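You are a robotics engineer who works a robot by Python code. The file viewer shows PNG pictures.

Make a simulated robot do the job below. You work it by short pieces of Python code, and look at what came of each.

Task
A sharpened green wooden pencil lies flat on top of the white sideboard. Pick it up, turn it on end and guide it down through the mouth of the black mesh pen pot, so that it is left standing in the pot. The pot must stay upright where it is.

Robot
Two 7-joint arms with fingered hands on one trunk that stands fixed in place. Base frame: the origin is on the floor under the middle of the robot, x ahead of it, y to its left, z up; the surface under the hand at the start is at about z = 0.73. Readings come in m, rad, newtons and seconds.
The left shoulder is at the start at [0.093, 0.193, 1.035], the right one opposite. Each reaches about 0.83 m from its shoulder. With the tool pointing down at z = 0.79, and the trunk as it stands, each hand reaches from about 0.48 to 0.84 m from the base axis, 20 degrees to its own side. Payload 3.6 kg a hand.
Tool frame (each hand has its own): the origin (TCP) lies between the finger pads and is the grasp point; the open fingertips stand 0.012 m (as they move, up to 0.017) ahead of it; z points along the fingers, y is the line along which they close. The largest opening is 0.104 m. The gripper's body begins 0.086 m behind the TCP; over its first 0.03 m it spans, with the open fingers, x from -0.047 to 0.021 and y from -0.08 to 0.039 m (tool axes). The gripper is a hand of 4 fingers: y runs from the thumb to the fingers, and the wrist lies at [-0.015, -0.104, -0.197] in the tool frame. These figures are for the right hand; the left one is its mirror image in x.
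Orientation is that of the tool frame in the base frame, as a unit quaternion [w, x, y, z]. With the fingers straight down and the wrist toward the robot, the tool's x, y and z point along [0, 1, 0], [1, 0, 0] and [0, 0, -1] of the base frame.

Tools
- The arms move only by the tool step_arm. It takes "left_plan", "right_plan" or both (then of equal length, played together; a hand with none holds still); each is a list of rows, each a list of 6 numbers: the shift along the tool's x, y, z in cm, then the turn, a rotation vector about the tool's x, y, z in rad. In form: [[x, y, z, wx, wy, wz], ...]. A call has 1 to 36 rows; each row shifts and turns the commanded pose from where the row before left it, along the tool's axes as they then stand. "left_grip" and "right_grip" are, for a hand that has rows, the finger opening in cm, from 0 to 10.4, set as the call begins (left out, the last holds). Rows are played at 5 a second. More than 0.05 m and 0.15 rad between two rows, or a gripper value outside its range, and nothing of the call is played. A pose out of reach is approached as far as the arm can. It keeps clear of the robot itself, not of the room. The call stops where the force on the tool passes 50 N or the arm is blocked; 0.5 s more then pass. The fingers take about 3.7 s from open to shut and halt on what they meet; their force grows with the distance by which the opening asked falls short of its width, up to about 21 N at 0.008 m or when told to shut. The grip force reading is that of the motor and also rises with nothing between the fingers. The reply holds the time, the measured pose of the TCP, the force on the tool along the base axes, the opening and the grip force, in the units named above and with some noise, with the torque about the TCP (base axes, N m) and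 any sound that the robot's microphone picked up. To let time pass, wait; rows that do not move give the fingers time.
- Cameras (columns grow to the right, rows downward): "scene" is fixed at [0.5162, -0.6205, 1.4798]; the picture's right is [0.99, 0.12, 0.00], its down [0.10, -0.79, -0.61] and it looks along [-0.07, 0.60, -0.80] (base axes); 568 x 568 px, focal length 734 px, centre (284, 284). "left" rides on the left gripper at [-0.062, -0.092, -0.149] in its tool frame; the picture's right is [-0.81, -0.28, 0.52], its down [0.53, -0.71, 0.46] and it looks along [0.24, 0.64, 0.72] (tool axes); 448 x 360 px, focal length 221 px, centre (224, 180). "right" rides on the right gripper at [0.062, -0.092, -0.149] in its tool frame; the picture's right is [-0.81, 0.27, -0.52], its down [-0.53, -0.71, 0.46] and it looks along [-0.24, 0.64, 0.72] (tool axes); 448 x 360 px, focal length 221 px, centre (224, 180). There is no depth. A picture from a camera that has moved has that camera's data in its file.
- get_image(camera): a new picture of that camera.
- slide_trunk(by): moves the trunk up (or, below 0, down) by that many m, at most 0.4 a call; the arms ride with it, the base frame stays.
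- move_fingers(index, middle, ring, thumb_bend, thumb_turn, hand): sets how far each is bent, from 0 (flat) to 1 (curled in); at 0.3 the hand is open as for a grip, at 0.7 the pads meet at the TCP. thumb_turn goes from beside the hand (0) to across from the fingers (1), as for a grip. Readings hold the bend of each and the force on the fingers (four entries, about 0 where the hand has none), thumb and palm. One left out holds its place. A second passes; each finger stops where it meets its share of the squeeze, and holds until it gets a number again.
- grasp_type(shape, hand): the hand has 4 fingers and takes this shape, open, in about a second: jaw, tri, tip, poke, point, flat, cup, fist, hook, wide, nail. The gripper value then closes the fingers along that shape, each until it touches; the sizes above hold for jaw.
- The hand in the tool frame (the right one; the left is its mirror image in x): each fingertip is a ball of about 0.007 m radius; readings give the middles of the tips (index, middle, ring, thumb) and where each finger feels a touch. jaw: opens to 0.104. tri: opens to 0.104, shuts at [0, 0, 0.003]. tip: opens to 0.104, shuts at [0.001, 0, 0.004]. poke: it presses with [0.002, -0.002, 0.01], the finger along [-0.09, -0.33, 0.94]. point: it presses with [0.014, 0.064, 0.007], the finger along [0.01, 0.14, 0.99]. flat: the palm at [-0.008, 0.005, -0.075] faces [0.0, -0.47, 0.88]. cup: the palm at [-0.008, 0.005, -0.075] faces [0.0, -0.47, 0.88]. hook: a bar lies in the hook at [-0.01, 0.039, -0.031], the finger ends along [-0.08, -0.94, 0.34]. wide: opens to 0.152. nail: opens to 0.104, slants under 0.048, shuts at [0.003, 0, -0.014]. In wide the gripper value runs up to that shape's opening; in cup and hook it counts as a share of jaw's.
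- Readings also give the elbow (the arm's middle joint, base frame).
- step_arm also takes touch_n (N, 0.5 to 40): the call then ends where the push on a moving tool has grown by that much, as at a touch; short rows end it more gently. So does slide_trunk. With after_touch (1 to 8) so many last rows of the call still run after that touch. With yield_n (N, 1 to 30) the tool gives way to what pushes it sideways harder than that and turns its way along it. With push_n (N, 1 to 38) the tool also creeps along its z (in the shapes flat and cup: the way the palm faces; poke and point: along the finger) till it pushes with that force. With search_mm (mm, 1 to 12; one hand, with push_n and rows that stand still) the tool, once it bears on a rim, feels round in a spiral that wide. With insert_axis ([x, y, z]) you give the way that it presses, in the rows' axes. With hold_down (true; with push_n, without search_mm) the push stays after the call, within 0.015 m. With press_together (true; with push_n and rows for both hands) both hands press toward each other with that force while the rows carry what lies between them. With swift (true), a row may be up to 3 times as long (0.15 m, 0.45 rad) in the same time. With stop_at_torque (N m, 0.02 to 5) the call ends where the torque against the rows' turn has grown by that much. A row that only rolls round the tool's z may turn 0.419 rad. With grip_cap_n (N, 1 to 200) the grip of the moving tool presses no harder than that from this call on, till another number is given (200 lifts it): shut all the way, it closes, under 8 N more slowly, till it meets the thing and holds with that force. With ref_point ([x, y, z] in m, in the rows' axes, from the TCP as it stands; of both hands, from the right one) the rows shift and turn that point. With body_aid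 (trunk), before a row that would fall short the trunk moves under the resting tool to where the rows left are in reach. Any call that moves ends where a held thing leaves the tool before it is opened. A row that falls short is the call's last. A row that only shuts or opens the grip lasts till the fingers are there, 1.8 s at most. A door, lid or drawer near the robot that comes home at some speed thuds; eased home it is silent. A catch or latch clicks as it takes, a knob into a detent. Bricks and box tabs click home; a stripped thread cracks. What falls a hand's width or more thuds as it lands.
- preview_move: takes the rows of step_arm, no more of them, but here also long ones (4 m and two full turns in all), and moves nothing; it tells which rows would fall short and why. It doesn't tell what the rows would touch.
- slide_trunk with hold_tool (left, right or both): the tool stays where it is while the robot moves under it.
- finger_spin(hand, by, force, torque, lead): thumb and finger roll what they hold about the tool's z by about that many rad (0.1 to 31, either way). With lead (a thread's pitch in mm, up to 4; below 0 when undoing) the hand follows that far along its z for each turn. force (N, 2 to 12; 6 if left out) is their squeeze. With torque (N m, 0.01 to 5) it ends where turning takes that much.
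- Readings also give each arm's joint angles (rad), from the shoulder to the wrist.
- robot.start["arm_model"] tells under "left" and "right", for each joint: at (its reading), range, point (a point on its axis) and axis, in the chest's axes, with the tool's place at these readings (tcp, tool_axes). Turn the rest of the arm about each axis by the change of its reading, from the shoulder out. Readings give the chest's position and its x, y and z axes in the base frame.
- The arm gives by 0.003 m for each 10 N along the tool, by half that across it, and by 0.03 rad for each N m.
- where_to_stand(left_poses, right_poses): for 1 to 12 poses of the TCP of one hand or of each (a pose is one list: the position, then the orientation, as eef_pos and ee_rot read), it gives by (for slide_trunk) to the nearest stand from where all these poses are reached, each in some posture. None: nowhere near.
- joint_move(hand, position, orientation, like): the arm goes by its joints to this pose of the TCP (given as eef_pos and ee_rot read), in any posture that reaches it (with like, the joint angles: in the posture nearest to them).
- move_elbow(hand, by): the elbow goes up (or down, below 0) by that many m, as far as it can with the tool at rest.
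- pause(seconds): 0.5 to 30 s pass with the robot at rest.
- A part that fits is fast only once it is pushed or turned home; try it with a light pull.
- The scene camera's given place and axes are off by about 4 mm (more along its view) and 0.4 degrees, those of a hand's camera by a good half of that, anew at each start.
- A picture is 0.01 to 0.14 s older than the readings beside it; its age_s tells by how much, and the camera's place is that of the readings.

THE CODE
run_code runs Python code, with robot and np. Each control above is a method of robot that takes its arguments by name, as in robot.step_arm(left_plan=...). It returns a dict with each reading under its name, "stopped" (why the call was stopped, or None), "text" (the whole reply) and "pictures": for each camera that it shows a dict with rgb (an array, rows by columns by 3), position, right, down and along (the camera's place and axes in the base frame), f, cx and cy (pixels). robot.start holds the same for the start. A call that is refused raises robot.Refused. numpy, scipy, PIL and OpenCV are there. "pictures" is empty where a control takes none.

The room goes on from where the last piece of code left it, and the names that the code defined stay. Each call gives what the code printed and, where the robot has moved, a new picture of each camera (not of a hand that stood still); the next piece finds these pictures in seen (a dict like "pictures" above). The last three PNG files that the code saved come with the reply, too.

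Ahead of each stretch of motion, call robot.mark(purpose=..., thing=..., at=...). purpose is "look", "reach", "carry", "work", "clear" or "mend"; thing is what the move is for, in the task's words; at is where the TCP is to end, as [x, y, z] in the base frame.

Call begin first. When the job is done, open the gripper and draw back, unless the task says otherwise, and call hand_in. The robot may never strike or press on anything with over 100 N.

Request:
begin()

```text
The code runs in /workdir/runs/start0.
time_s: 0.0
left_eef_pos: [0.5724, 0.0938, 1.0233]
left_ee_rot: [0.0, 0.708, 0.707, 0.0]
left_contact_force: [0.2, 1.2, -0.2]
left_wrist_torque: [0.0, 0.0, -0.04]
left_opening: 0.1034
left_grasp_force: 0.0
left_shape: jaw
left_bend: [0.3, 0.3, 0.3, 0.3, 0.97]
left_finger forces: [0.0, 0.0, 0.0, 0.0, 0.0, 0.1]
left_fingertips: [[-0.0065, 0.0577, 0.0029], [0.0116, 0.0598, 0.0039], [0.027, 0.0595, -0.0002], [0.0, -0.0589, 0.0021]]
left_joint angles: [2.096, 0.438, -0.789, 1.768, 0.925, -2.011, 0.908]
left_elbow: [0.385, 0.3055, 1.0257]
right_eef_pos: [0.444, -0.3757, 0.9453]
right_ee_rot: [0.0, 0.707, 0.707, -0.001]
right_contact_force: [-0.3, 0.0, 0.9]
right_wrist_torque: [0.01, 0.02, 0.02]
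right_opening: 0.1036
right_grasp_force: 0.1
right_shape: jaw
right_bend: [0.3, 0.3, 0.3, 0.3, 0.97]
right_finger forces: [0.0, 0.2, 0.0, 0.0, 0.0, 0.0]
right_fingertips: [[0.0055, 0.0585, 0.0033], [-0.0103, 0.0593, 0.0042], [-0.0276, 0.0587, -0.0004], [0.0002, -0.0596, 0.0022]]
right_joint angles: [0.986, 2.143, -0.339, 2.164, 1.763, -0.744, 0.494]
right_elbow: [0.0647, -0.4601, 1.1933]
trunk travel left (down, up): [-0.262, 0.274]
chest position: [0.078, 0.0005, 1.0456]
chest axes: [[0.8077, -0.0002, -0.5896], [0.0002, 1.0, 0.0], [0.5896, -0.0001, 0.8077]]
at 0 s; pictures: scene, right, left
```

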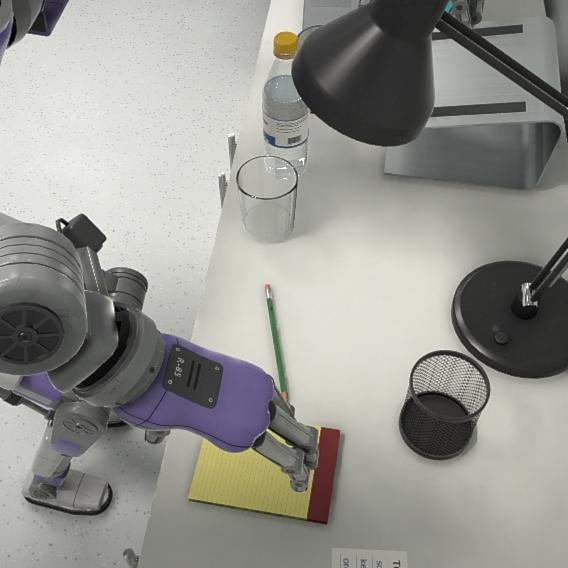

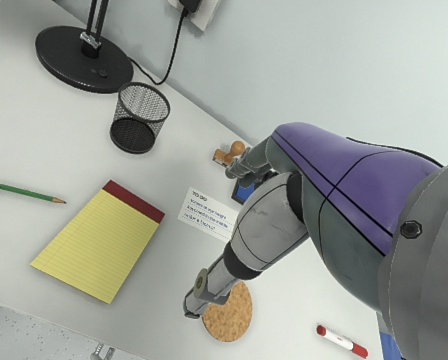

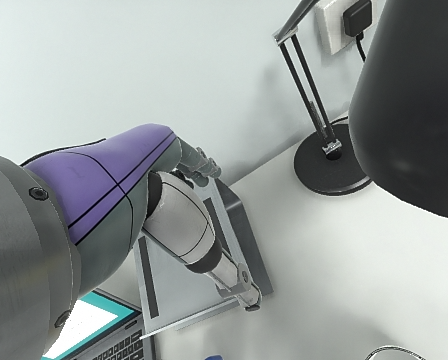

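```python
from PIL import Image
import cv2, pprint
S=robot.start
print(S.keys())
for k,p in S['pictures'].items():
    print(k,{a:b for a,b in p.items() if a!='rgb'})
pprint.pprint(S['arm_model'])
def crop(p,box,s,name):
    im=Image.fromarray(p['rgb']).crop(box)
    im=im.resize((im.width*s,im.height*s),Image.BICUBIC); im.save(name)
P0=S['pictures']
crop(P0['scene'],(220,260,520,480),4,'a.png')
crop(P0['right'],(0,60,220,320),4,'b.png')
crop(P0['scene'],(0,0,568,568),2,'c.png')
```

```text
dict_keys(['stopped', 'text', 'time_s', 'left_eef_pos', 'left_ee_rot', 'left_contact_force', 'left_wrist_torque', 'left_opening', 'left_grasp_force', 'left_shape', 'left_bend', 'left_finger forces', 'left_fingertips', 'left_joint angles', 'left_elbow', 'right_eef_pos', 'right_ee_rot', 'right_contact_force', 'right_wrist_torque', 'right_opening', 'right_grasp_force', 'right_shape', 'right_bend', 'right_finger forces', 'right_fingertips', 'right_joint angles', 'right_elbow', 'trunk travel left (down, up)', 'chest position', 'chest axes', 'pictures', 'arm_model'])
scene {'position': array([ 0.5162, -0.6205,  1.4798]), 'right': array([0.9928, 0.1194, 0.    ]), 'down': array([ 0.095 , -0.7898, -0.606 ]), 'along': array([-0.0724,  0.6016, -0.7955]), 'f': 733.8, 'cx': 284.0, 'cy': 284.0, 'age_s': 0.032}
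right {'position': array([ 0.3521, -0.3138,  1.0938]), 'right': array([ 0.276 , -0.8102,  0.5172]), 'down': array([-0.7142, -0.533 , -0.4538]), 'along': array([ 0.6433, -0.2441, -0.7257]), 'f': 220.9, 'cx': 224.0, 'cy': 180.0, 'age_s': 0.028}
left {'position': array([0.4803, 0.0322, 1.1721]), 'right': array([-0.274 , -0.8111, -0.5168]), 'down': array([-0.7138,  0.5316, -0.4559]), 'along': array([ 0.6445,  0.244 , -0.7246]), 'f': 220.9, 'cx': 224.0, 'cy': 180.0, 'age_s': 0.044}
{'left': {'at': [2.09631,
                 0.43755,
                 -0.78889,
                 1.76819,
                 0.92468,
                 -2.0101,
                 0.90775],
          'axis': [[0.0, -1.0, 0.0],
                   [-0.5017, 0.0, 0.865],
                   [-0.7835, -0.4238, -0.4545],
                   [0.6143, -0.6383, -0.4639],
                   [0.2454, 0.7133, -0.6565],
                   [-0.2288, -0.6154, -0.7542],
                   [-0.957, 0.0001, 0.2902]],
          'point': [[0.02, 0.1246, 0.0],
                    [0.02, 0.1926, 0.0],
                    [0.0933, 0.2323, 0.0425],
                    [0.2617, 0.3061, 0.164],
                    [0.261, 0.2488, 0.2418],
                    [0.2129, 0.1091, 0.3704],
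                    [0.2656, 0.1091, 0.3544]],
          'range': [[-1.15192, 2.96706],
                    [-0.40143, 2.56563],
                    [-2.56563, 2.56563],
                    [0.03491, 2.51327],
                    [-2.86234, 2.86234],
                    [-2.00713, 2.00713],
                    [-3.00197, 3.00197]],
          'slides': [False, False, False, False, False, False, False],
          'tcp': [0.4136, 0.0941, 0.2726],
          'tool_axes': [[0.0002, 1.0, 0.0001],
                        [0.8077, -0.0002, 0.5896],
                        [0.5896, 0.0, -0.8077]]},
 'right': {'at': [0.98559,
                  2.14326,
                  -0.33824,
                  2.16473,
                  1.76331,
                  -0.74368,
                  0.4948],
           'axis': [[0.0, -1.0, 0.0],
                    [-0.5524, 0.0, -0.8336],
                    [-0.4516, -0.8405, 0.2993],
                    [-0.4777, 0.5111, 0.7146],
                    [0.8773, 0.3214, 0.3565],
                    [0.1379, -0.8802, 0.454],
                    [0.9569, 0.0002, -0.2904]],
           'point': [[0.02, -0.1246, 0.0],
                     [0.02, -0.1926, 0.0],
                     [-0.0223, -0.2713, 0.028],
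                     [-0.0989, -0.4601, 0.1118],
                     [-0.0167, -0.4537, 0.1622],
                     [0.1551, -0.3908, 0.232],
                     [0.2077, -0.3908, 0.2161]],
           'range': [[-1.15192, 2.96706],
                     [-0.40143, 2.56563],
                     [-2.56563, 2.56563],
                     [0.03491, 2.51327],
                     [-2.86234, 2.86234],
                     [-2.00713, 2.00713],
                     [-3.00197, 3.00197]],
           'slides': [False, False, False, False, False, False, False],
           'tcp': [0.3557, -0.3757, 0.1343],
           'tool_axes': [[-0.0001, 1.0, 0.0004],
                         [0.8078, -0.0002, 0.5895],
                         [0.5895, 0.0003, -0.8078]]}}
at 0 s; pictures: a.png, b.png, c.png
```

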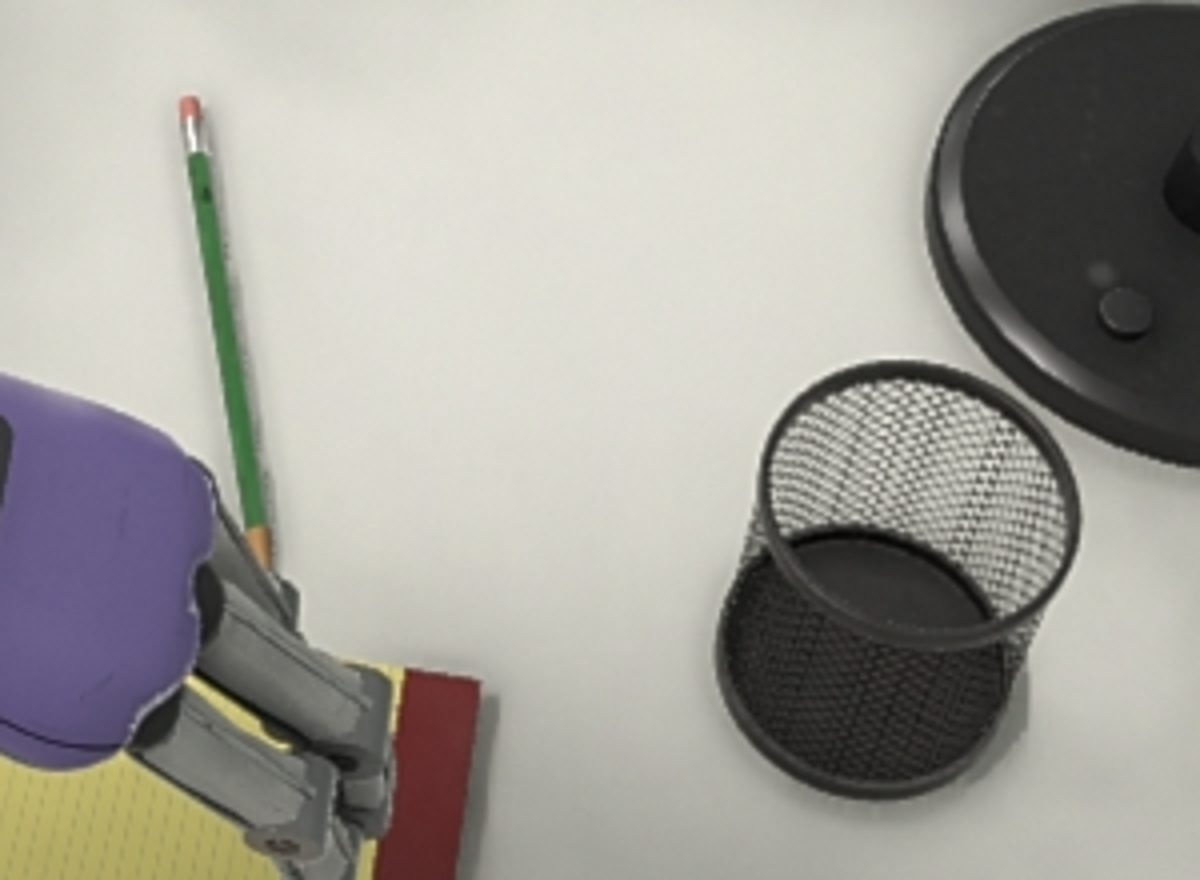

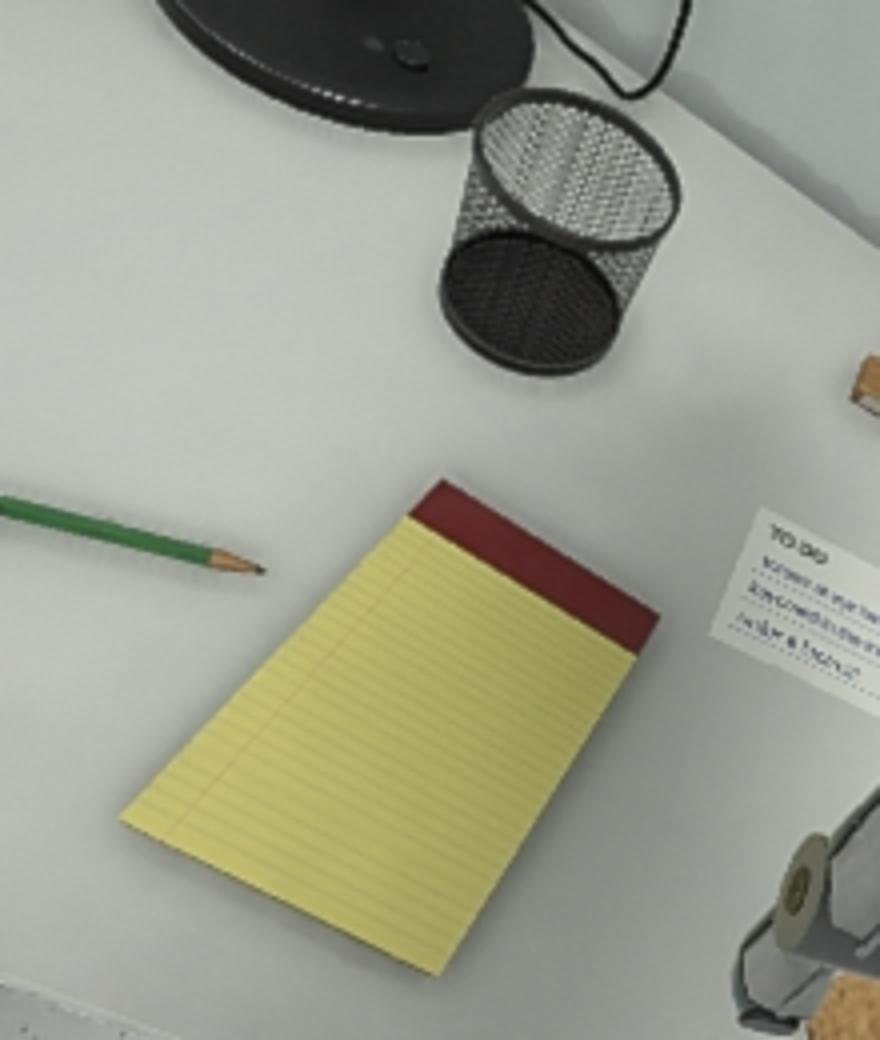

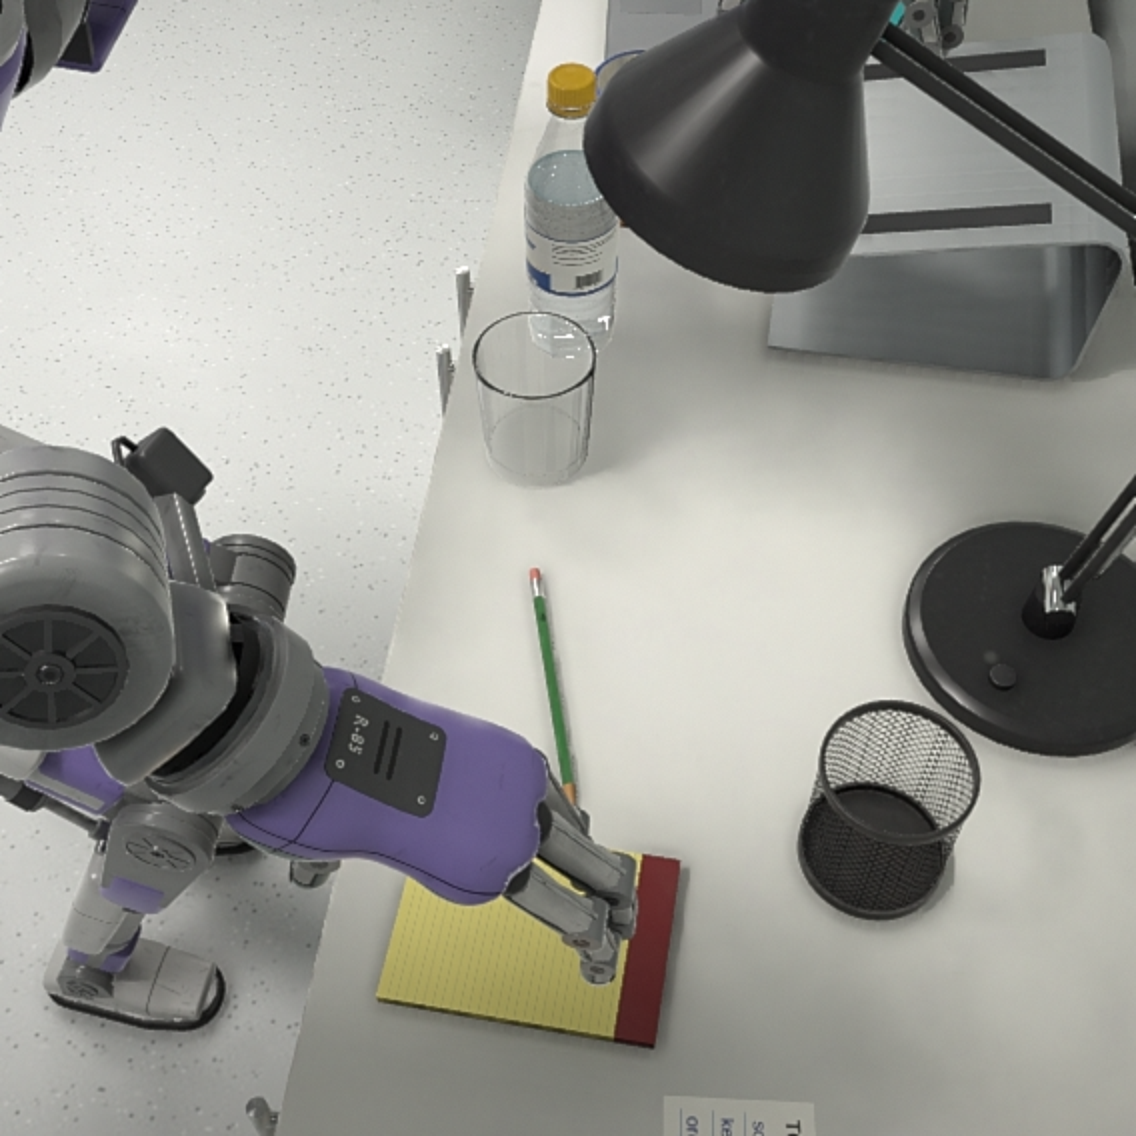

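```python
from scipy.spatial.transform import Rotation as Rot, Slerp
from scipy.optimize import least_squares
np.set_printoptions(precision=4,suppress=True)
def ray(p,u,v):
    d=np.array(p['along'])+np.array(p['right'])*(u-p['cx'])/p['f']+np.array(p['down'])*(v-p['cy'])/p['f']
    return np.array(p['position']),d/np.linalg.norm(d)
def onz(p,u,v,z):
    o,d=ray(p,u,v); return o+d*(z-o[2])/d[2]
def proj(p,X):
    d=np.array(X)-p['position']; z=d@p['along']
    return np.stack([p['cx']+p['f']*(d@p['right'])/z,p['cy']+p['f']*(d@p['down'])/z],-1)
def tri(*obs):
    A=np.zeros((3,3));b=np.zeros(3);rs=[]
    for p,u,v in obs:
        o,d=ray(p,u,v);M=np.eye(3)-np.outer(d,d);A+=M;b+=M@o;rs.append((o,M))
    X=np.linalg.solve(A,b)
    return X,[round(float(np.linalg.norm(M@(X-o))),4) for o,M in rs]
sc,rc,lc=P0['scene'],P0['right'],P0['left']
A=lambda x,y:(sc,220+x/4,260+y/4)
B=lambda x,y:(rc,x/4,60+y/4)
C=lambda x,y:(sc,x/2,y/2)
print('pad corner1',tri(A(482,681),B(443,478)))
print('pad red1',tri(A(405,668),B(408,516)))
print('pad corner2',tri(C(655,1044),B(660,616)))
print('pad corner3',tri(C(377,996),B(439,976)))
print('pencil cone start',tri(A(258,528),B(211,557)))
print('pot top',tri(A(920,505),B(577,170)))
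print('pot bottom',tri(A(866,662),B(531,302)))
for z in (0.73,0.734):
    print(onz(*A(189,97),z),onz(*A(258,528),z),onz(*B(211,557),z),onz(*B(267,571),z),onz(*B(0,505),z))
print('glass',onz(*C(537,445),0.73),'bottle',onz(*C(572,325),0.73))
print('edge',onz(*C(440,440),0.73),onz(*C(290,1080),0.73))
print('lamp base',onz(*C(1060,630),0.75))
print('lamp hinge',tri(C(1055,590),(rc,91,40),(lc,333,146)))
crop(lc,(224,0,448,360),3,'a.png')
```

```text
pad corner1 (array([ 0.535 , -0.2512,  0.7339]), [0.0002, 0.0002])
pad red1 (array([ 0.5133, -0.2503,  0.7344]), [0.0001, 0.0001])
pad corner2 (array([ 0.529 , -0.3559,  0.7347]), [0.0002, 0.0002])
pad corner3 (array([ 0.3819, -0.3488,  0.7355]), [0.0013, 0.0013])
pencil cone start (array([ 0.4672, -0.208 ,  0.7281]), [0.0001, 0.0001])
pot top (array([ 0.641 , -0.2292,  0.8187]), [0.0015, 0.0015])
pot bottom (array([ 0.642 , -0.2291,  0.728 ]), [0.0007, 0.0007])
[ 0.4267 -0.0564  0.73  ] [ 0.4673 -0.2091  0.73  ] [ 0.4666 -0.2085  0.73  ] [ 0.4712 -0.2252  0.73  ] [ 0.451  -0.1518  0.73  ]
[ 0.4271 -0.0594  0.734 ] [ 0.4675 -0.2113  0.734 ] [ 0.4654 -0.2097  0.734 ] [ 0.4698 -0.2262  0.734 ] [ 0.4499 -0.1536  0.734 ]
glass [0.4142 0.0493 0.73  ] bottle [0.4241 0.1698 0.73  ]
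edge [0.3473 0.0459 0.73  ] [ 0.3469 -0.3945  0.73  ]
lamp base [ 0.7512 -0.0799  0.75  ]
lamp hinge (array([ 0.7436, -0.0703,  0.7793]), [0.0026, 0.0013, 0.0034])
at 0 s; pictures: a.png
```

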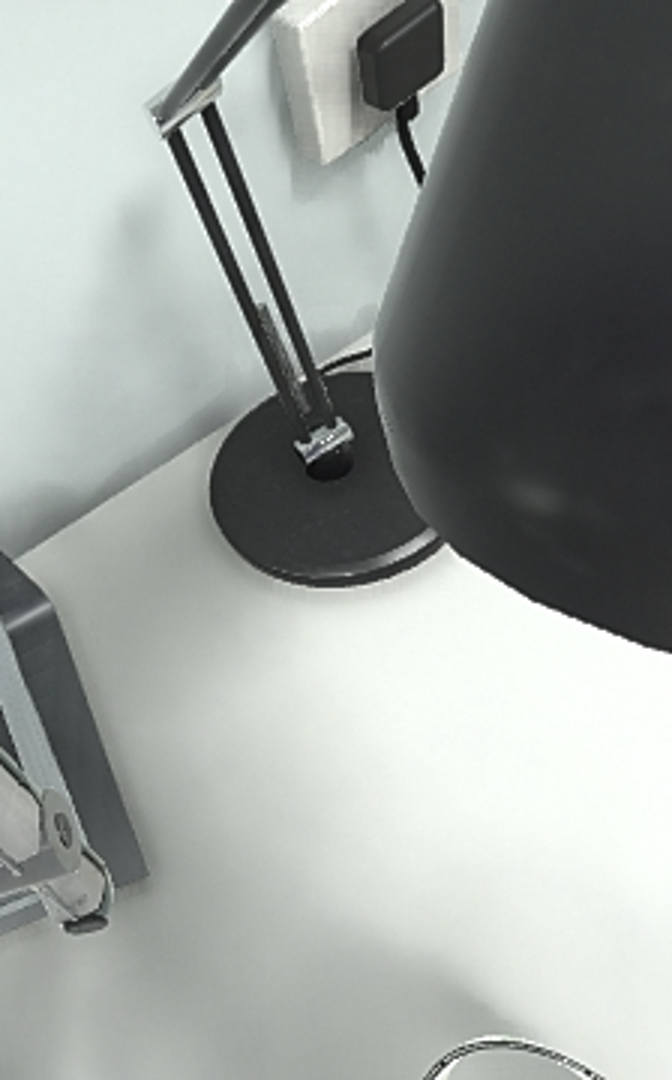

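```python
# pot rim fit
def circ(c,r,n=(0,0,1),N=360):
    n=np.array(n,float);n/=np.linalg.norm(n)
    a=np.cross(n,[0,1,0]);a/=np.linalg.norm(a);b=np.cross(n,a)
    t=np.linspace(0,2*np.pi,N)
    return np.array(c)+r*(np.outer(np.cos(t),a)+np.outer(np.sin(t),b))
def sd(hull,pt): return cv2.pointPolygonTest(hull,(float(pt[0]),float(pt[1])),True)
def hull(p,X): return cv2.convexHull(proj(p,X).astype(np.float32))
sil=[C(585,135),C(592,175),C(620,220),C(670,262),C(730,286),C(790,292),C(830,277),C(862,235),C(870,195),C(866,120),C(864,75),C(600,95),C(630,62),C(690,30),C(738,8)]
L=lambda x,y:(lc,224+x/3,y/3)
sil+=[L(490,0),L(425,180),L(385,290),L(373,360),L(385,440),L(420,515),L(470,565),L(560,612),L(670,653)]
def shade(x):
    n=np.array([x[3],x[4],1.]);n/=np.linalg.norm(n)
    return np.vstack([circ(x[:3],x[5],n),circ(x[:3]+n*0.015,x[5],n),circ(x[:3]+n*x[7],x[6],n)])
def res(x):
    X=shade(x);H={id(sc):hull(sc,X),id(lc):hull(lc,X[(X-lc['position'])@lc['along']>0.02])}
    return [sd(H[id(p)],(u,v)) for p,u,v in sil]+[(x[7]-0.1)*200]
r=least_squares(res,[0.55,-0.1,1.05,0.2,0,0.065,0.03,0.1],diff_step=1e-3,x_scale=[.01,.01,.01,.1,.1,.01,.01,.01])
print(r.x,np.round(r.fun,1)); SH=r.x
X=shade(SH);print(X.min(0),X.max(0))
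top=[A(757,485),A(900,360),A(1081,520),A(940,648),A(800,402),A(1040,420),A(1045,607),A(800,588),B(473,135),B(540,88),B(682,195),B(610,253),B(640,122),B(520,222)]
bot=[A(715,650),A(870,799),A(760,755),A(980,752),A(730,595),B(440,285),B(545,377),B(470,348),B(605,355)]
def res2(x):
    T=circ([x[0],x[1],x[2]],x[3]);Bm=circ([x[0],x[1],x[4]],x[5])
    return [sd(hull(p,T),(u,v)) for p,u,v in top]+[sd(hull(p,Bm),(u,v)) for p,u,v in bot]
r=least_squares(res2,[0.641,-0.229,0.819,0.04,0.728,0.04],diff_step=1e-3);print(r.x,np.round(r.fun,1)); POT=r.x
# glass
gl=[C(473,357),C(535,313),C(597,355),C(535,397),L(430,1075),L(500,1038),L(595,1075)]
r=least_squares(lambda x:[sd(hull(p,circ(x[:3],x[3])),(u,v)) for p,u,v in gl],[0.414,0.05,0.83,0.037],diff_step=1e-3);print('glass',r.x,np.round(r.fun,1))
o,d=ray(*C(572,75));print('bottle top',o+d*(0.17-o[1])/d[1])
```

```text
[ 0.5231 -0.0642  1.0538  0.347  -0.1366  0.0663  0.0437  0.0608] [-3.  -2.2 -0.7  0.5  1.5 -0.2 -1.   0.3  1.8  5.7  1.9 -1.9  1.3  2.9
  3.  -3.4 -2.8 -2.5  1.1  1.   1.  -0.5  0.5  1.2 -7.8]
[ 0.4604 -0.1319  1.0307] [0.5906 0.0015 1.1261]
[ 0.6395 -0.2315  0.8232  0.0413  0.7293  0.0402] [ 0.2 -0.1  0.7 -0.6  1.8 -0.2  0.4 -0.5 -0.4 -1.2  0.  -0.1 -1.8 -0.9
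  0.1  0.2 -0.5  0.4 -0.1 -0.6  0.3 -0.1  0.5]
glass [0.4159 0.0518 0.8143 0.0404] [-1.   1.1  1.9  1.4 -0.5 -1.7  0.4]
bottle top [0.4236 0.17   0.9402]
at 0 s; pictures: none, as the robot has not moved
```

```python
def q2R(q): return Rot.from_quat([q[1],q[2],q[3],q[0]])
def R2q(R):
    q=R.as_quat(); return [float(q[3]),float(q[0]),float(q[1]),float(q[2])]
def rows_from(poses):
    out=[]
    for (p0,R0),(p1,R1) in zip(poses[:-1],poses[1:]):
        out.append([float(v) for v in np.r_[R0.inv().apply(np.array(p1)-p0)*100,(R0.inv()*R1).as_rotvec()]])
    return out
def line(p0,R0,p1,R1,n,ease=False):
    s=Slerp([0,1],Rot.concatenate([R0,R1]));ts=np.linspace(0,1,n+1)
    if ease: ts=0.5*ts+0.5*(3*ts**2-2*ts**3)
    return [(np.array(p0)+(np.array(p1)-p0)*t,s(min(t,1))) for t in ts]
E=np.array([0.4268,-0.0572,0.731]);T=np.array([0.471,-0.2255,0.731])
ax=(E-T)/np.linalg.norm(E-T);print(np.linalg.norm(E-T),ax)
zd=np.array([0,0,-1.])
Rg=Rot.from_matrix(np.c_[ax,np.cross(zd,ax),zd])
G=T+ax*0.125;print(G)
def Rins(a,pitch):
    a,pitch=np.radians([a,pitch]);h=np.array([np.cos(a),np.sin(a),0]);up=np.array([0,0,1.])
    z=h*np.cos(pitch)-up*np.sin(pitch);x=up*np.cos(pitch)+h*np.sin(pitch)
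    return Rot.from_matrix(np.c_[x,np.cross(z,x),z])
p0=np.array(S['right_eef_pos']);R0=q2R(S['right_ee_rot'])
pre=G+[0,0,0.05];g=G+[0,0,-0.008]
print(robot.preview_move(right_plan=rows_from([(p0,R0),(pre,Rg),(g,Rg)]))['text'])
print(robot.where_to_stand(right_poses=[list(g)+R2q(Rg)])['text'])
for a in (20,40,60,80):
  for pt in (0,15):
    Ri=Rins(a,pt)
    ps=[(p0,R0),(pre,Rg),(g,Rg),(g+[0,0,0.06],Rg),(np.array([0.64,-0.23,0.98]),Ri),(np.array([0.64,-0.23,0.86]),Ri)]
    print(a,pt,robot.preview_move(right_plan=rows_from(ps))['text'])
```

```text
0.17400726996306792 [-0.254   0.9672  0.    ]
[ 0.4392 -0.1046  0.731 ]
every row is in reach
right fingertips at the last pose, as now bent (base frame): [[0.494, -0.084, 0.72], [0.499, -0.1, 0.719], [0.504, -0.116, 0.723], [0.382, -0.119, 0.721]]
by: 0.0
20 0 every row is in reach
right fingertips at the last pose, as now bent (base frame): [[0.663, -0.283, 0.866], [0.664, -0.284, 0.849], [0.66, -0.285, 0.832], [0.622, -0.174, 0.86]]
20 15 every row is in reach
right fingertips at the last pose, as now bent (base frame): [[0.664, -0.283, 0.865], [0.661, -0.285, 0.848], [0.653, -0.288, 0.833], [0.622, -0.174, 0.86]]
40 0 every row is in reach
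right fingertips at the last pose, as now bent (base frame): [[0.68, -0.272, 0.866], [0.681, -0.273, 0.849], [0.678, -0.275, 0.832], [0.604, -0.183, 0.86]]
40 15 every row is in reach
right fingertips at the last pose, as now bent (base frame): [[0.681, -0.272, 0.865], [0.679, -0.274, 0.849], [0.672, -0.28, 0.833], [0.604, -0.183, 0.86]]
60 0 every row is in reach
right fingertips at the last pose, as now bent (base frame): [[0.692, -0.256, 0.866], [0.693, -0.256, 0.849], [0.691, -0.259, 0.832], [0.59, -0.199, 0.86]]
60 15 every row is in reach
right fingertips at the last pose, as now bent (base frame): [[0.692, -0.255, 0.865], [0.692, -0.259, 0.849], [0.687, -0.266, 0.833], [0.59, -0.199, 0.86]]
80 0 every row is in reach
right fingertips at the last pose, as now bent (base frame): [[0.698, -0.237, 0.866], [0.699, -0.236, 0.849], [0.698, -0.24, 0.832], [0.582, -0.218, 0.86]]
80 15 every row is in reach
right fingertips at the last pose, as now bent (base frame): [[0.698, -0.236, 0.865], [0.698, -0.239, 0.849], [0.697, -0.247, 0.833], [0.582, -0.218, 0.86]]
at 0 s; pictures: scene
```

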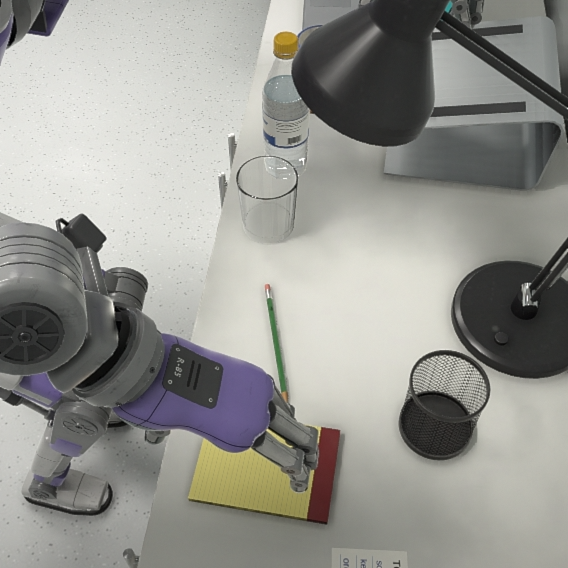

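```python
def show(r,keys=('stopped','time_s','right_eef_pos','right_ee_rot','right_contact_force','right_wrist_torque','right_opening','right_grasp_force','right_bend','right_finger forces','right_fingertips','right_joint angles','right_elbow','chest position','left_eef_pos','left_contact_force')):
    for k in keys: print(k,r.get(k))
def pose(r): return np.array(r['right_eef_pos']),q2R(r['right_ee_rot'])
pre=np.array([G[0],G[1],0.758])
robot.mark(purpose='reach',thing='green pencil',at=[float(G[0]),float(G[1]),0.728])
r=robot.grasp_type(shape='nail',hand='right')
print(r['right_fingertips'])
r=robot.step_arm(right_plan=rows_from(line(p0,R0,pre,Rg,14,ease=True)),right_grip=2.2)
cmd=(pre,Rg)
show(r)
```

```text
[[0.0003, 0.0583, 0.0023], [-0.0091, -0.0039, -0.0416], [-0.0246, -0.0071, -0.0496], [0.0002, -0.0596, 0.0022]]
stopped None
time_s 4.2
right_eef_pos [0.4412, -0.1034, 0.7571]
right_ee_rot [0.002, 0.611, 0.791, 0.001]
right_contact_force [0.0, -0.1, 0.6]
right_wrist_torque [0.0, 0.02, -0.03]
right_opening 0.0228
right_grasp_force 0.2
right_bend [0.72, 0.93, 0.95, 0.5, 1.0]
right_finger forces [0.0, 0.0, 0.0, 0.0, 0.0, 0.0]
right_fingertips [[0.0024, 0.0184, -0.0139], [-0.01, -0.0039, -0.0473], [-0.025, -0.0072, -0.0552], [0.002, -0.0189, -0.0149]]
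right_joint angles [-0.552, 2.398, 0.791, 2.426, 0.606, -1.031, 1.78]
right_elbow [0.3279, -0.3884, 1.105]
chest position [0.0781, 0.0004, 1.0455]
left_eef_pos [0.5725, 0.0939, 1.0232]
left_contact_force [0.3, 0.2, 0.3]
at 4 s; pictures: scene, right
```

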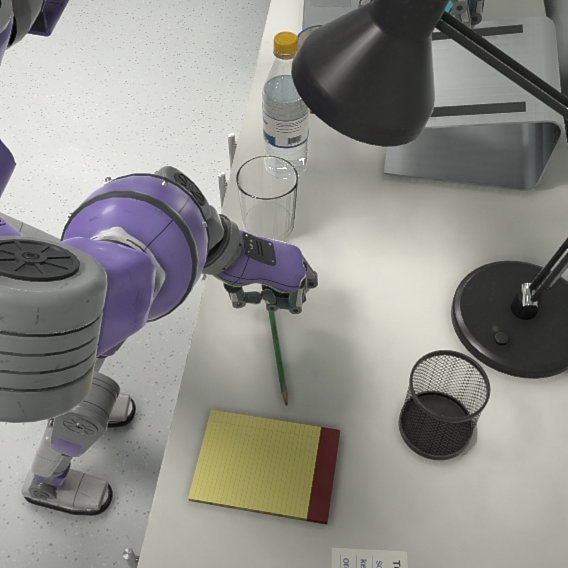

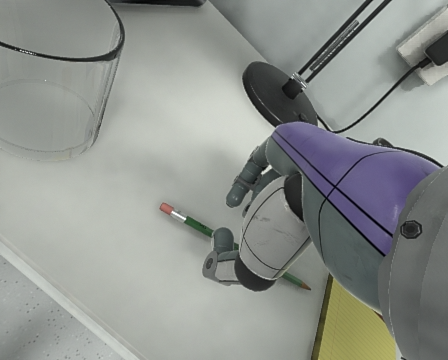

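```python
P1=dict(seen);r1=r
rc1,sc1=P1['right'],P1['scene']
from PIL import ImageDraw
def ann(p,box,s,name,pts=()):
    im=Image.fromarray(p['rgb']).crop(box)
    im=im.resize((im.width*s,im.height*s),Image.BICUBIC);d=ImageDraw.Draw(im)
    for X in pts:
        u,v=(proj(p,X)-box[:2])*s; d.ellipse([u-3,v-3,u+3,v+3],outline=(255,0,0))
    im.save(name)
p,R=pose(r)
tips=p+R.apply(r['right_fingertips'])
print(tips)
ann(rc1,(140,150,330,310),6,'a.png',[tips[0],tips[3],E,T,G])
ann(sc1,(220,260,340,420),6,'b.png',[tips[0],tips[3],E,T,G])
```

```text
[[ 0.4583 -0.0964  0.7711]
 [ 0.4397 -0.114   0.8044]
 [ 0.4403 -0.1294  0.8123]
 [ 0.4223 -0.1062  0.7719]]
at 4 s; pictures: a.png, b.png
```

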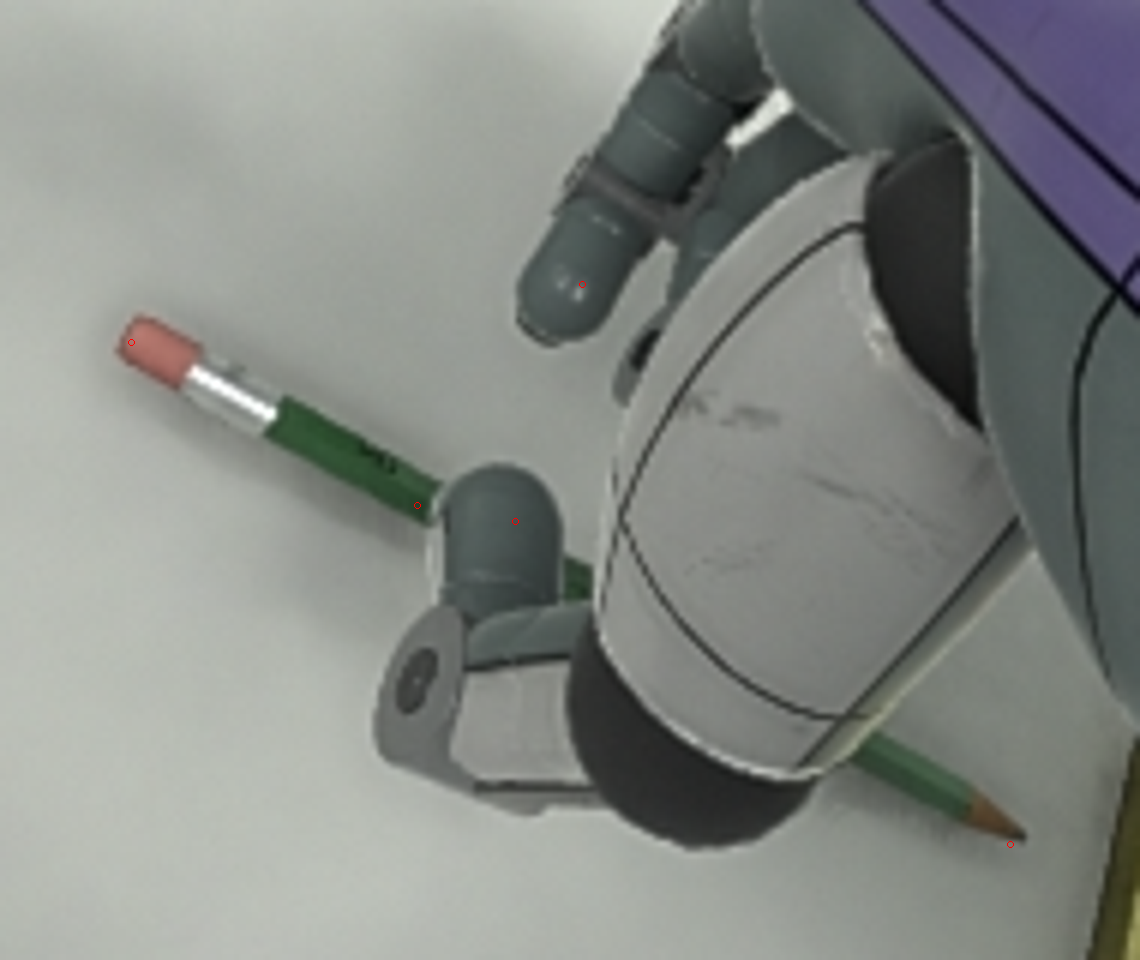

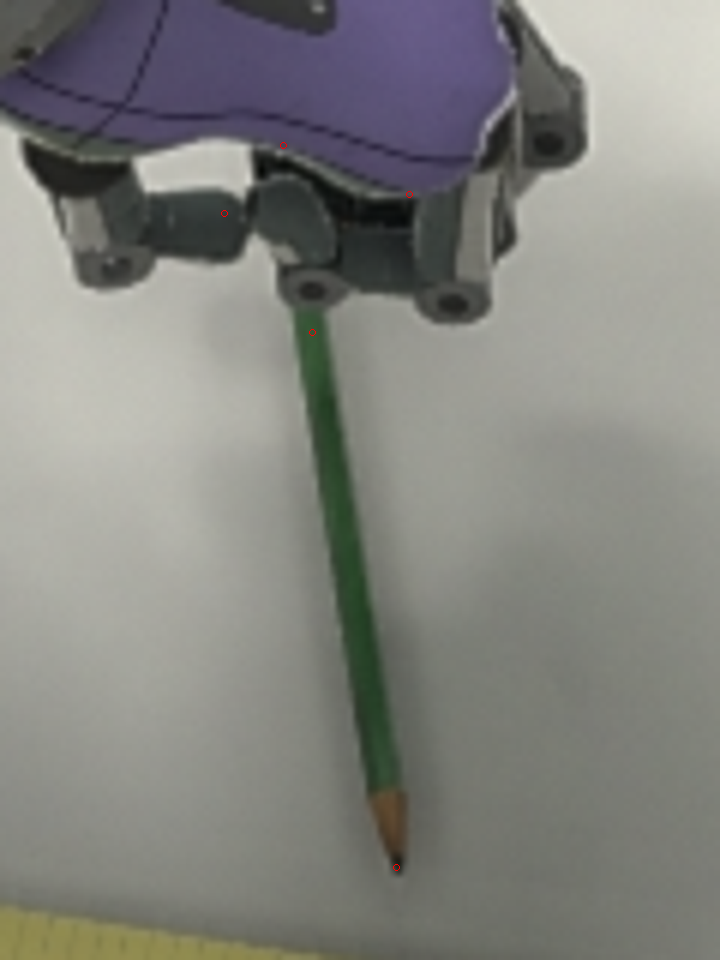

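```python
D=lambda x,y:(rc1,140+x/6,150+y/6)
F=lambda x,y:(sc1,220+x/6,260+y/6)
print('eraser',tri(A(189,97),D(126,334)))
print('ferrule',tri(A(198,154),D(277,416)))
print('cone',tri(F(387,792),B(211,557),D(972,805)))
print('tip',tri(F(399,878),B(267,571),D(1027,838)))
print('tip hand only',tri(B(267,571),D(1027,838)),tri(B(211,557),D(972,805)))
for z in (0.728,0.731,0.734): print(z,onz(*D(126,334),z),onz(*D(420,498),z),onz(*D(1027,838),z))
print(robot.get_image(camera='right').get('right_eef_pos'))
```

```text
eraser (array([ 0.427 , -0.0561,  0.7302]), [0.0006, 0.0006])
ferrule (array([ 0.433 , -0.0798,  0.7322]), [0.0004, 0.0004])
cone (array([ 0.4666, -0.211 ,  0.7354]), [0.0013, 0.0019, 0.001])
tip (array([ 0.4717, -0.2268,  0.7323]), [0.0014, 0.0017, 0.0014])
tip hand only (array([ 0.4708, -0.2258,  0.7341]), [0.001, 0.001]) (array([ 0.4653, -0.2102,  0.7373]), [0.001, 0.001])
0.728 [ 0.4287 -0.0556  0.728 ] [ 0.4423 -0.1049  0.728 ] [ 0.4769 -0.2315  0.728 ]
0.731 [ 0.4271 -0.0558  0.731 ] [ 0.4405 -0.1043  0.731 ] [ 0.4745 -0.2286  0.731 ]
0.734 [ 0.4255 -0.0559  0.734 ] [ 0.4387 -0.1036  0.734 ] [ 0.4721 -0.2258  0.734 ]
None
at 4 s; pictures: none, as the robot has not moved
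```

```python
robot.mark(purpose='reach',thing='green pencil',at=[float(G[0]),float(G[1]),0.723])
r=robot.step_arm(right_plan=[[0,0,1.0,0,0,0],[0,0,1.0,0,0,0],[0,0,0.7,0,0,0]],right_grip=1.8)
show(r,('stopped','right_eef_pos','right_contact_force','right_opening','right_fingertips'))
r=robot.step_arm(right_plan=[[0]*6]*6,push_n=3)
print(r['text'])
```

```text
stopped None
right_eef_pos [0.4385, -0.1046, 0.7311]
right_contact_force [0.1, -0.7, -0.7]
right_opening 0.0173
right_fingertips [[0.0022, 0.0156, -0.0131], [-0.01, -0.0039, -0.0473], [-0.0254, -0.0065, -0.0559], [0.0017, -0.0154, -0.0155]]
time_s: 6.8
left_eef_pos: [0.5724, 0.0939, 1.0234]
left_ee_rot: [0.0, 0.708, 0.707, 0.0]
left_contact_force: [-0.3, -0.2, -0.2]
left_mean force: [0.1, 0.12, 0.1]
left_wrist_torque: [0.0, 0.03, 0.03]
left_opening: 0.1034
left_grasp_force: 0.1
left_shape: jaw
left_bend: [0.3, 0.3, 0.3, 0.3, 0.97]
left_finger forces: [0.1, 0.0, 0.1, 0.0, 0.1, 0.1]
left_fingertips: [[-0.0065, 0.0577, 0.0029], [0.0116, 0.0598, 0.0039], [0.027, 0.0595, -0.0002], [0.0, -0.0589, 0.0021]]
left_joint angles: [2.098, 0.436, -0.789, 1.768, 0.925, -2.011, 0.908]
left_elbow: [0.386, 0.307, 1.0231]
right_eef_pos: [0.4395, -0.103, 0.7247]
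right_ee_rot: [0.001, 0.611, 0.791, 0.003]
right_contact_force: [0.3, 0.6, 0.3]
right_mean force: [0.23, 0.06, 0.05]
right_wrist_torque: [0.01, -0.01, 0.0]
right_opening: 0.0173
right_grasp_force: 0.2
right_shape: nail
right_bend: [0.72, 0.93, 0.95, 0.5, 1.0]
right_finger forces: [0.0, 0.1, 0.1, 0.0, 0.0, 0.1]
right_fingertips: [[0.0022, 0.0156, -0.0131], [-0.01, -0.0039, -0.0473], [-0.0254, -0.0065, -0.0559], [0.0028, -0.0164, -0.0149]]
right_joint angles: [-0.702, 2.384, 0.824, 2.389, 0.496, -1.066, 1.778]
right_elbow: [0.3309, -0.3892, 1.0706]
right joints allow a turn about the tool's z of: [0.873, -1.047]
trunk travel left (down, up): [-0.262, 0.274]
chest position: [0.0781, 0.0005, 1.0453]
chest axes: [[0.8075, 0.0, -0.5899], [0.0, 1.0, 0.0], [0.5899, 0.0, 0.8075]]
at 7 s; pictures: scene, right
```

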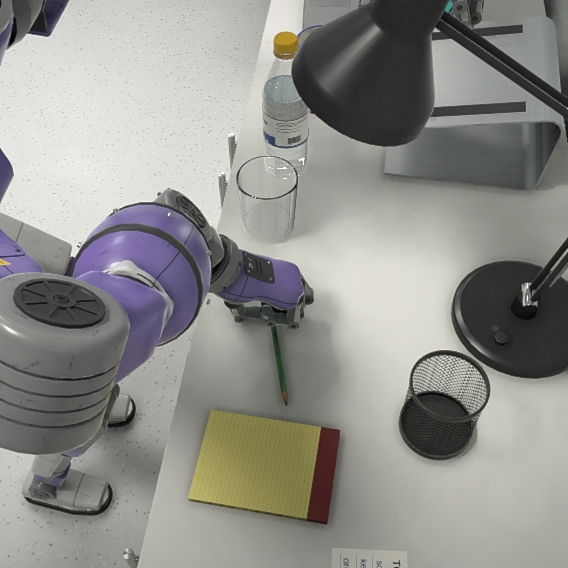

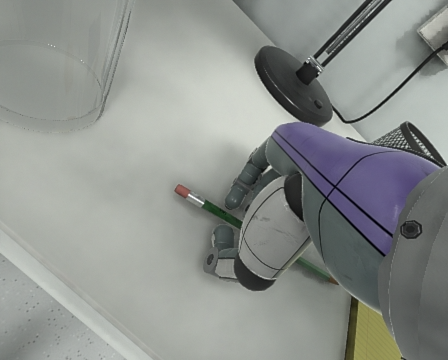

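```python
r=robot.step_arm(right_plan=[[0]*6]*8,push_n=3)
show(r,('stopped','right_eef_pos','right_contact_force','right_mean force','right_wrist_torque','right_finger forces','right_opening','right_fingertips'))
print([l for l in r['text'].split('\n') if 'touch' in l or 'push' in l])
ann(r['pictures']['right'],(160,150,300,300),6,'a.png')
```

```text
stopped None
right_eef_pos [0.4389, -0.1031, 0.7227]
right_contact_force [0.1, -0.3, 3.2]
right_mean force [0.23, -0.59, 2.46]
right_wrist_torque [0.01, -0.01, 0.02]
right_finger forces [3.0, 0.0, 0.0, 0.0, 0.1, 0.1]
right_opening 0.0184
right_fingertips [[0.0031, 0.0161, -0.0146], [-0.01, -0.0039, -0.0473], [-0.0254, -0.0065, -0.0559], [0.0028, -0.0164, -0.0149]]
['right_touch: [[0.006, 0.013, -0.0072], -, -, -]']
Traceback (most recent call last):
  File "code9", line 5, in <module>
    ann(r['pictures']['right'],(160,150,300,300),6,'a.png')
        ~~~~~~~~~~~~~^^^^^^^^^
KeyError: 'right'
at 9 s; pictures: scene
```

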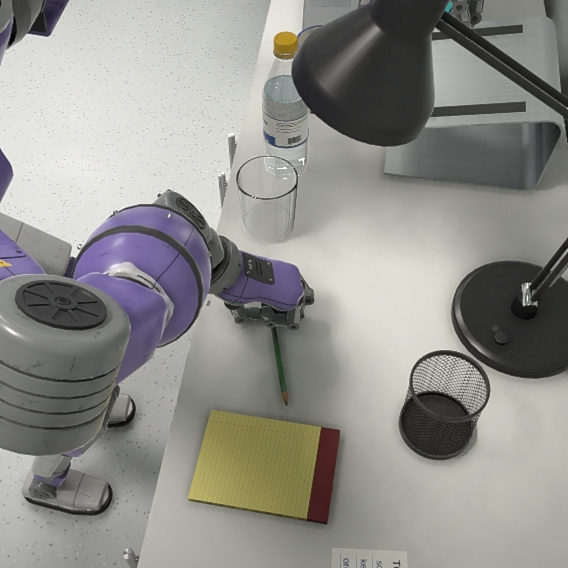

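```python
r=robot.step_arm(right_plan=[[0]*6]*6,right_grip=0,grip_cap_n=5,push_n=3)
K=('stopped','time_s','right_eef_pos','right_ee_rot','right_contact_force','right_mean force','right_finger forces','right_grasp_force','right_opening','right_fingertips','right_touch')
show(r,K)
def pic(c): return robot.get_image(camera=c)['pictures'][c]
ann(pic('right'),(160,150,350,300),6,'a.png')
```

```text
stopped None
time_s 11.1
right_eef_pos [0.4389, -0.1029, 0.7228]
right_ee_rot [0.001, 0.611, 0.791, 0.003]
right_contact_force [0.3, -0.5, 4.1]
right_mean force [0.75, 0.11, 2.94]
right_finger forces [7.5, 0.1, 0.2, 0.1, 3.9, 0.1]
right_grasp_force 5.6
right_opening 0.0034
right_fingertips [[0.0044, 0.0084, -0.0138], [-0.0084, -0.0031, -0.0563], [-0.0248, -0.0058, -0.0641], [0.0033, -0.0102, -0.0151]]
right_touch [[0.0041, 0.0058, -0.0083], None, None, [0.0029, -0.0038, -0.0132]]
at 11 s; pictures: scene, right, a.png
```

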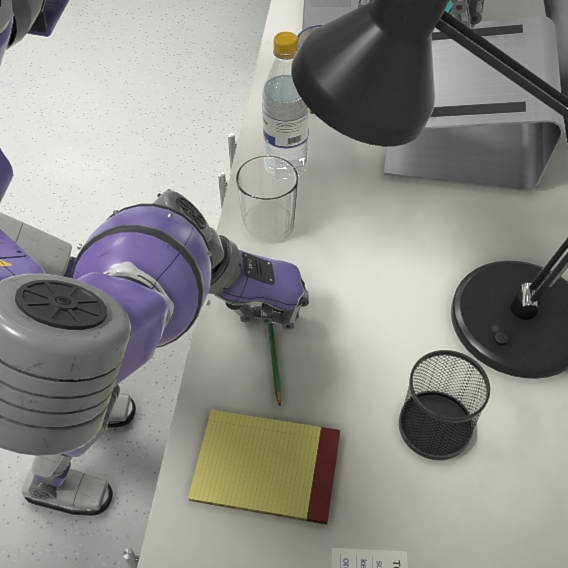

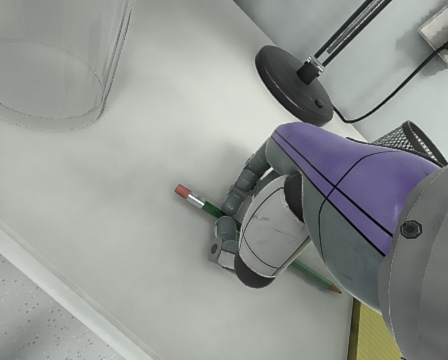

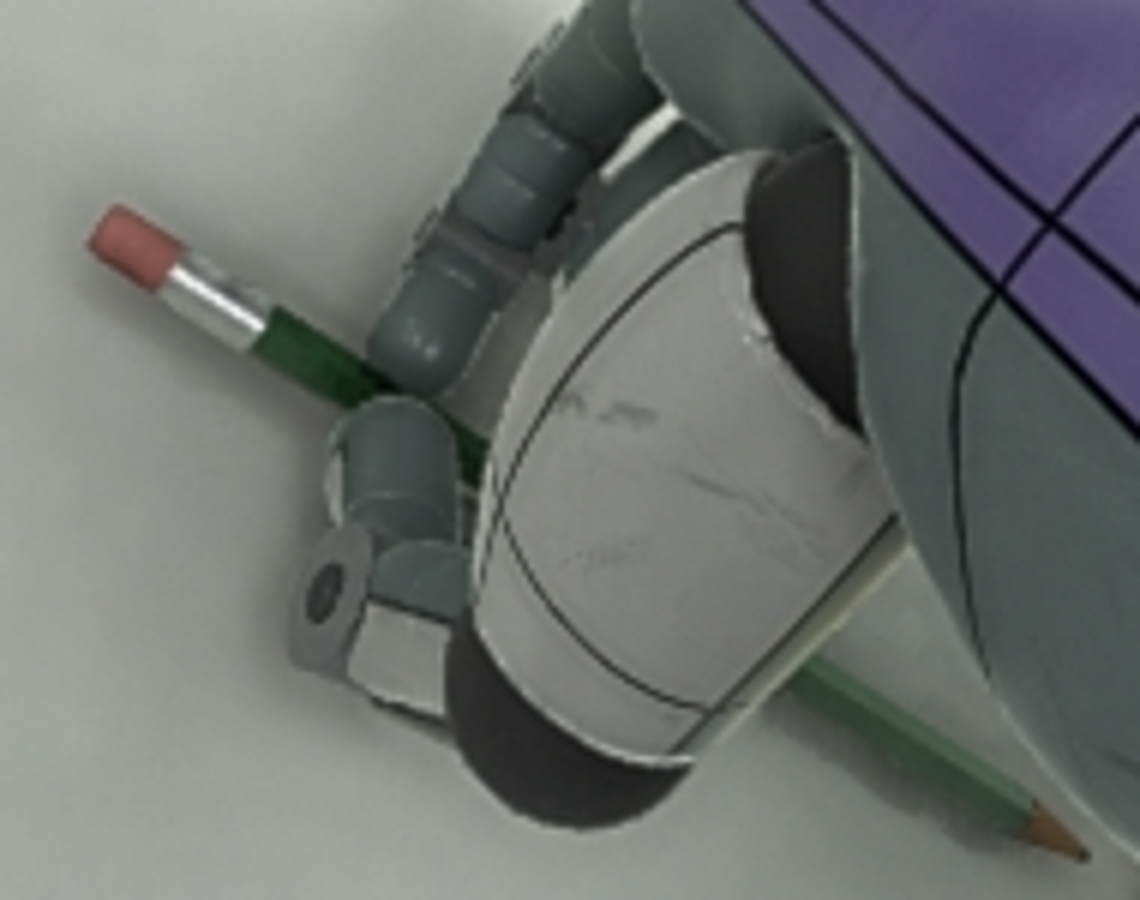

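```python
robot.mark(purpose='carry',thing='green pencil',at=[0.439,-0.103,0.771])
r=robot.step_arm(right_plan=[[0,0,-0.8,0,0,0]]*6)
show(r,K+('right_joint angles','right_elbow'))
rc2,sc2=pic('right'),pic('scene');r2=r
ann(rc2,(160,150,350,310),6,'a.png');ann(sc2,(220,260,340,420),6,'b.png')
```

```text
stopped None
time_s 12.6
right_eef_pos [0.4369, -0.102, 0.7709]
right_ee_rot [0.002, 0.611, 0.792, 0.002]
right_contact_force [-0.1, 0.1, -0.3]
right_mean force None
right_finger forces [3.9, 0.0, 0.0, 0.1, 3.5, 0.0]
right_grasp_force 5.0
right_opening 0.0027
right_fingertips [[0.0044, 0.0084, -0.0138], [-0.0099, -0.0027, -0.0579], [-0.0248, -0.0046, -0.0649], [0.0033, -0.0102, -0.0151]]
right_touch [[0.0023, 0.0016, -0.011], None, None, [0.0031, -0.0038, -0.0122]]
right_joint angles [-0.557, 2.358, 0.855, 2.452, 0.66, -1.066, 1.723]
right_elbow [0.321, -0.3961, 1.1046]
at 13 s; pictures: scene, right, a.png, b.png
```

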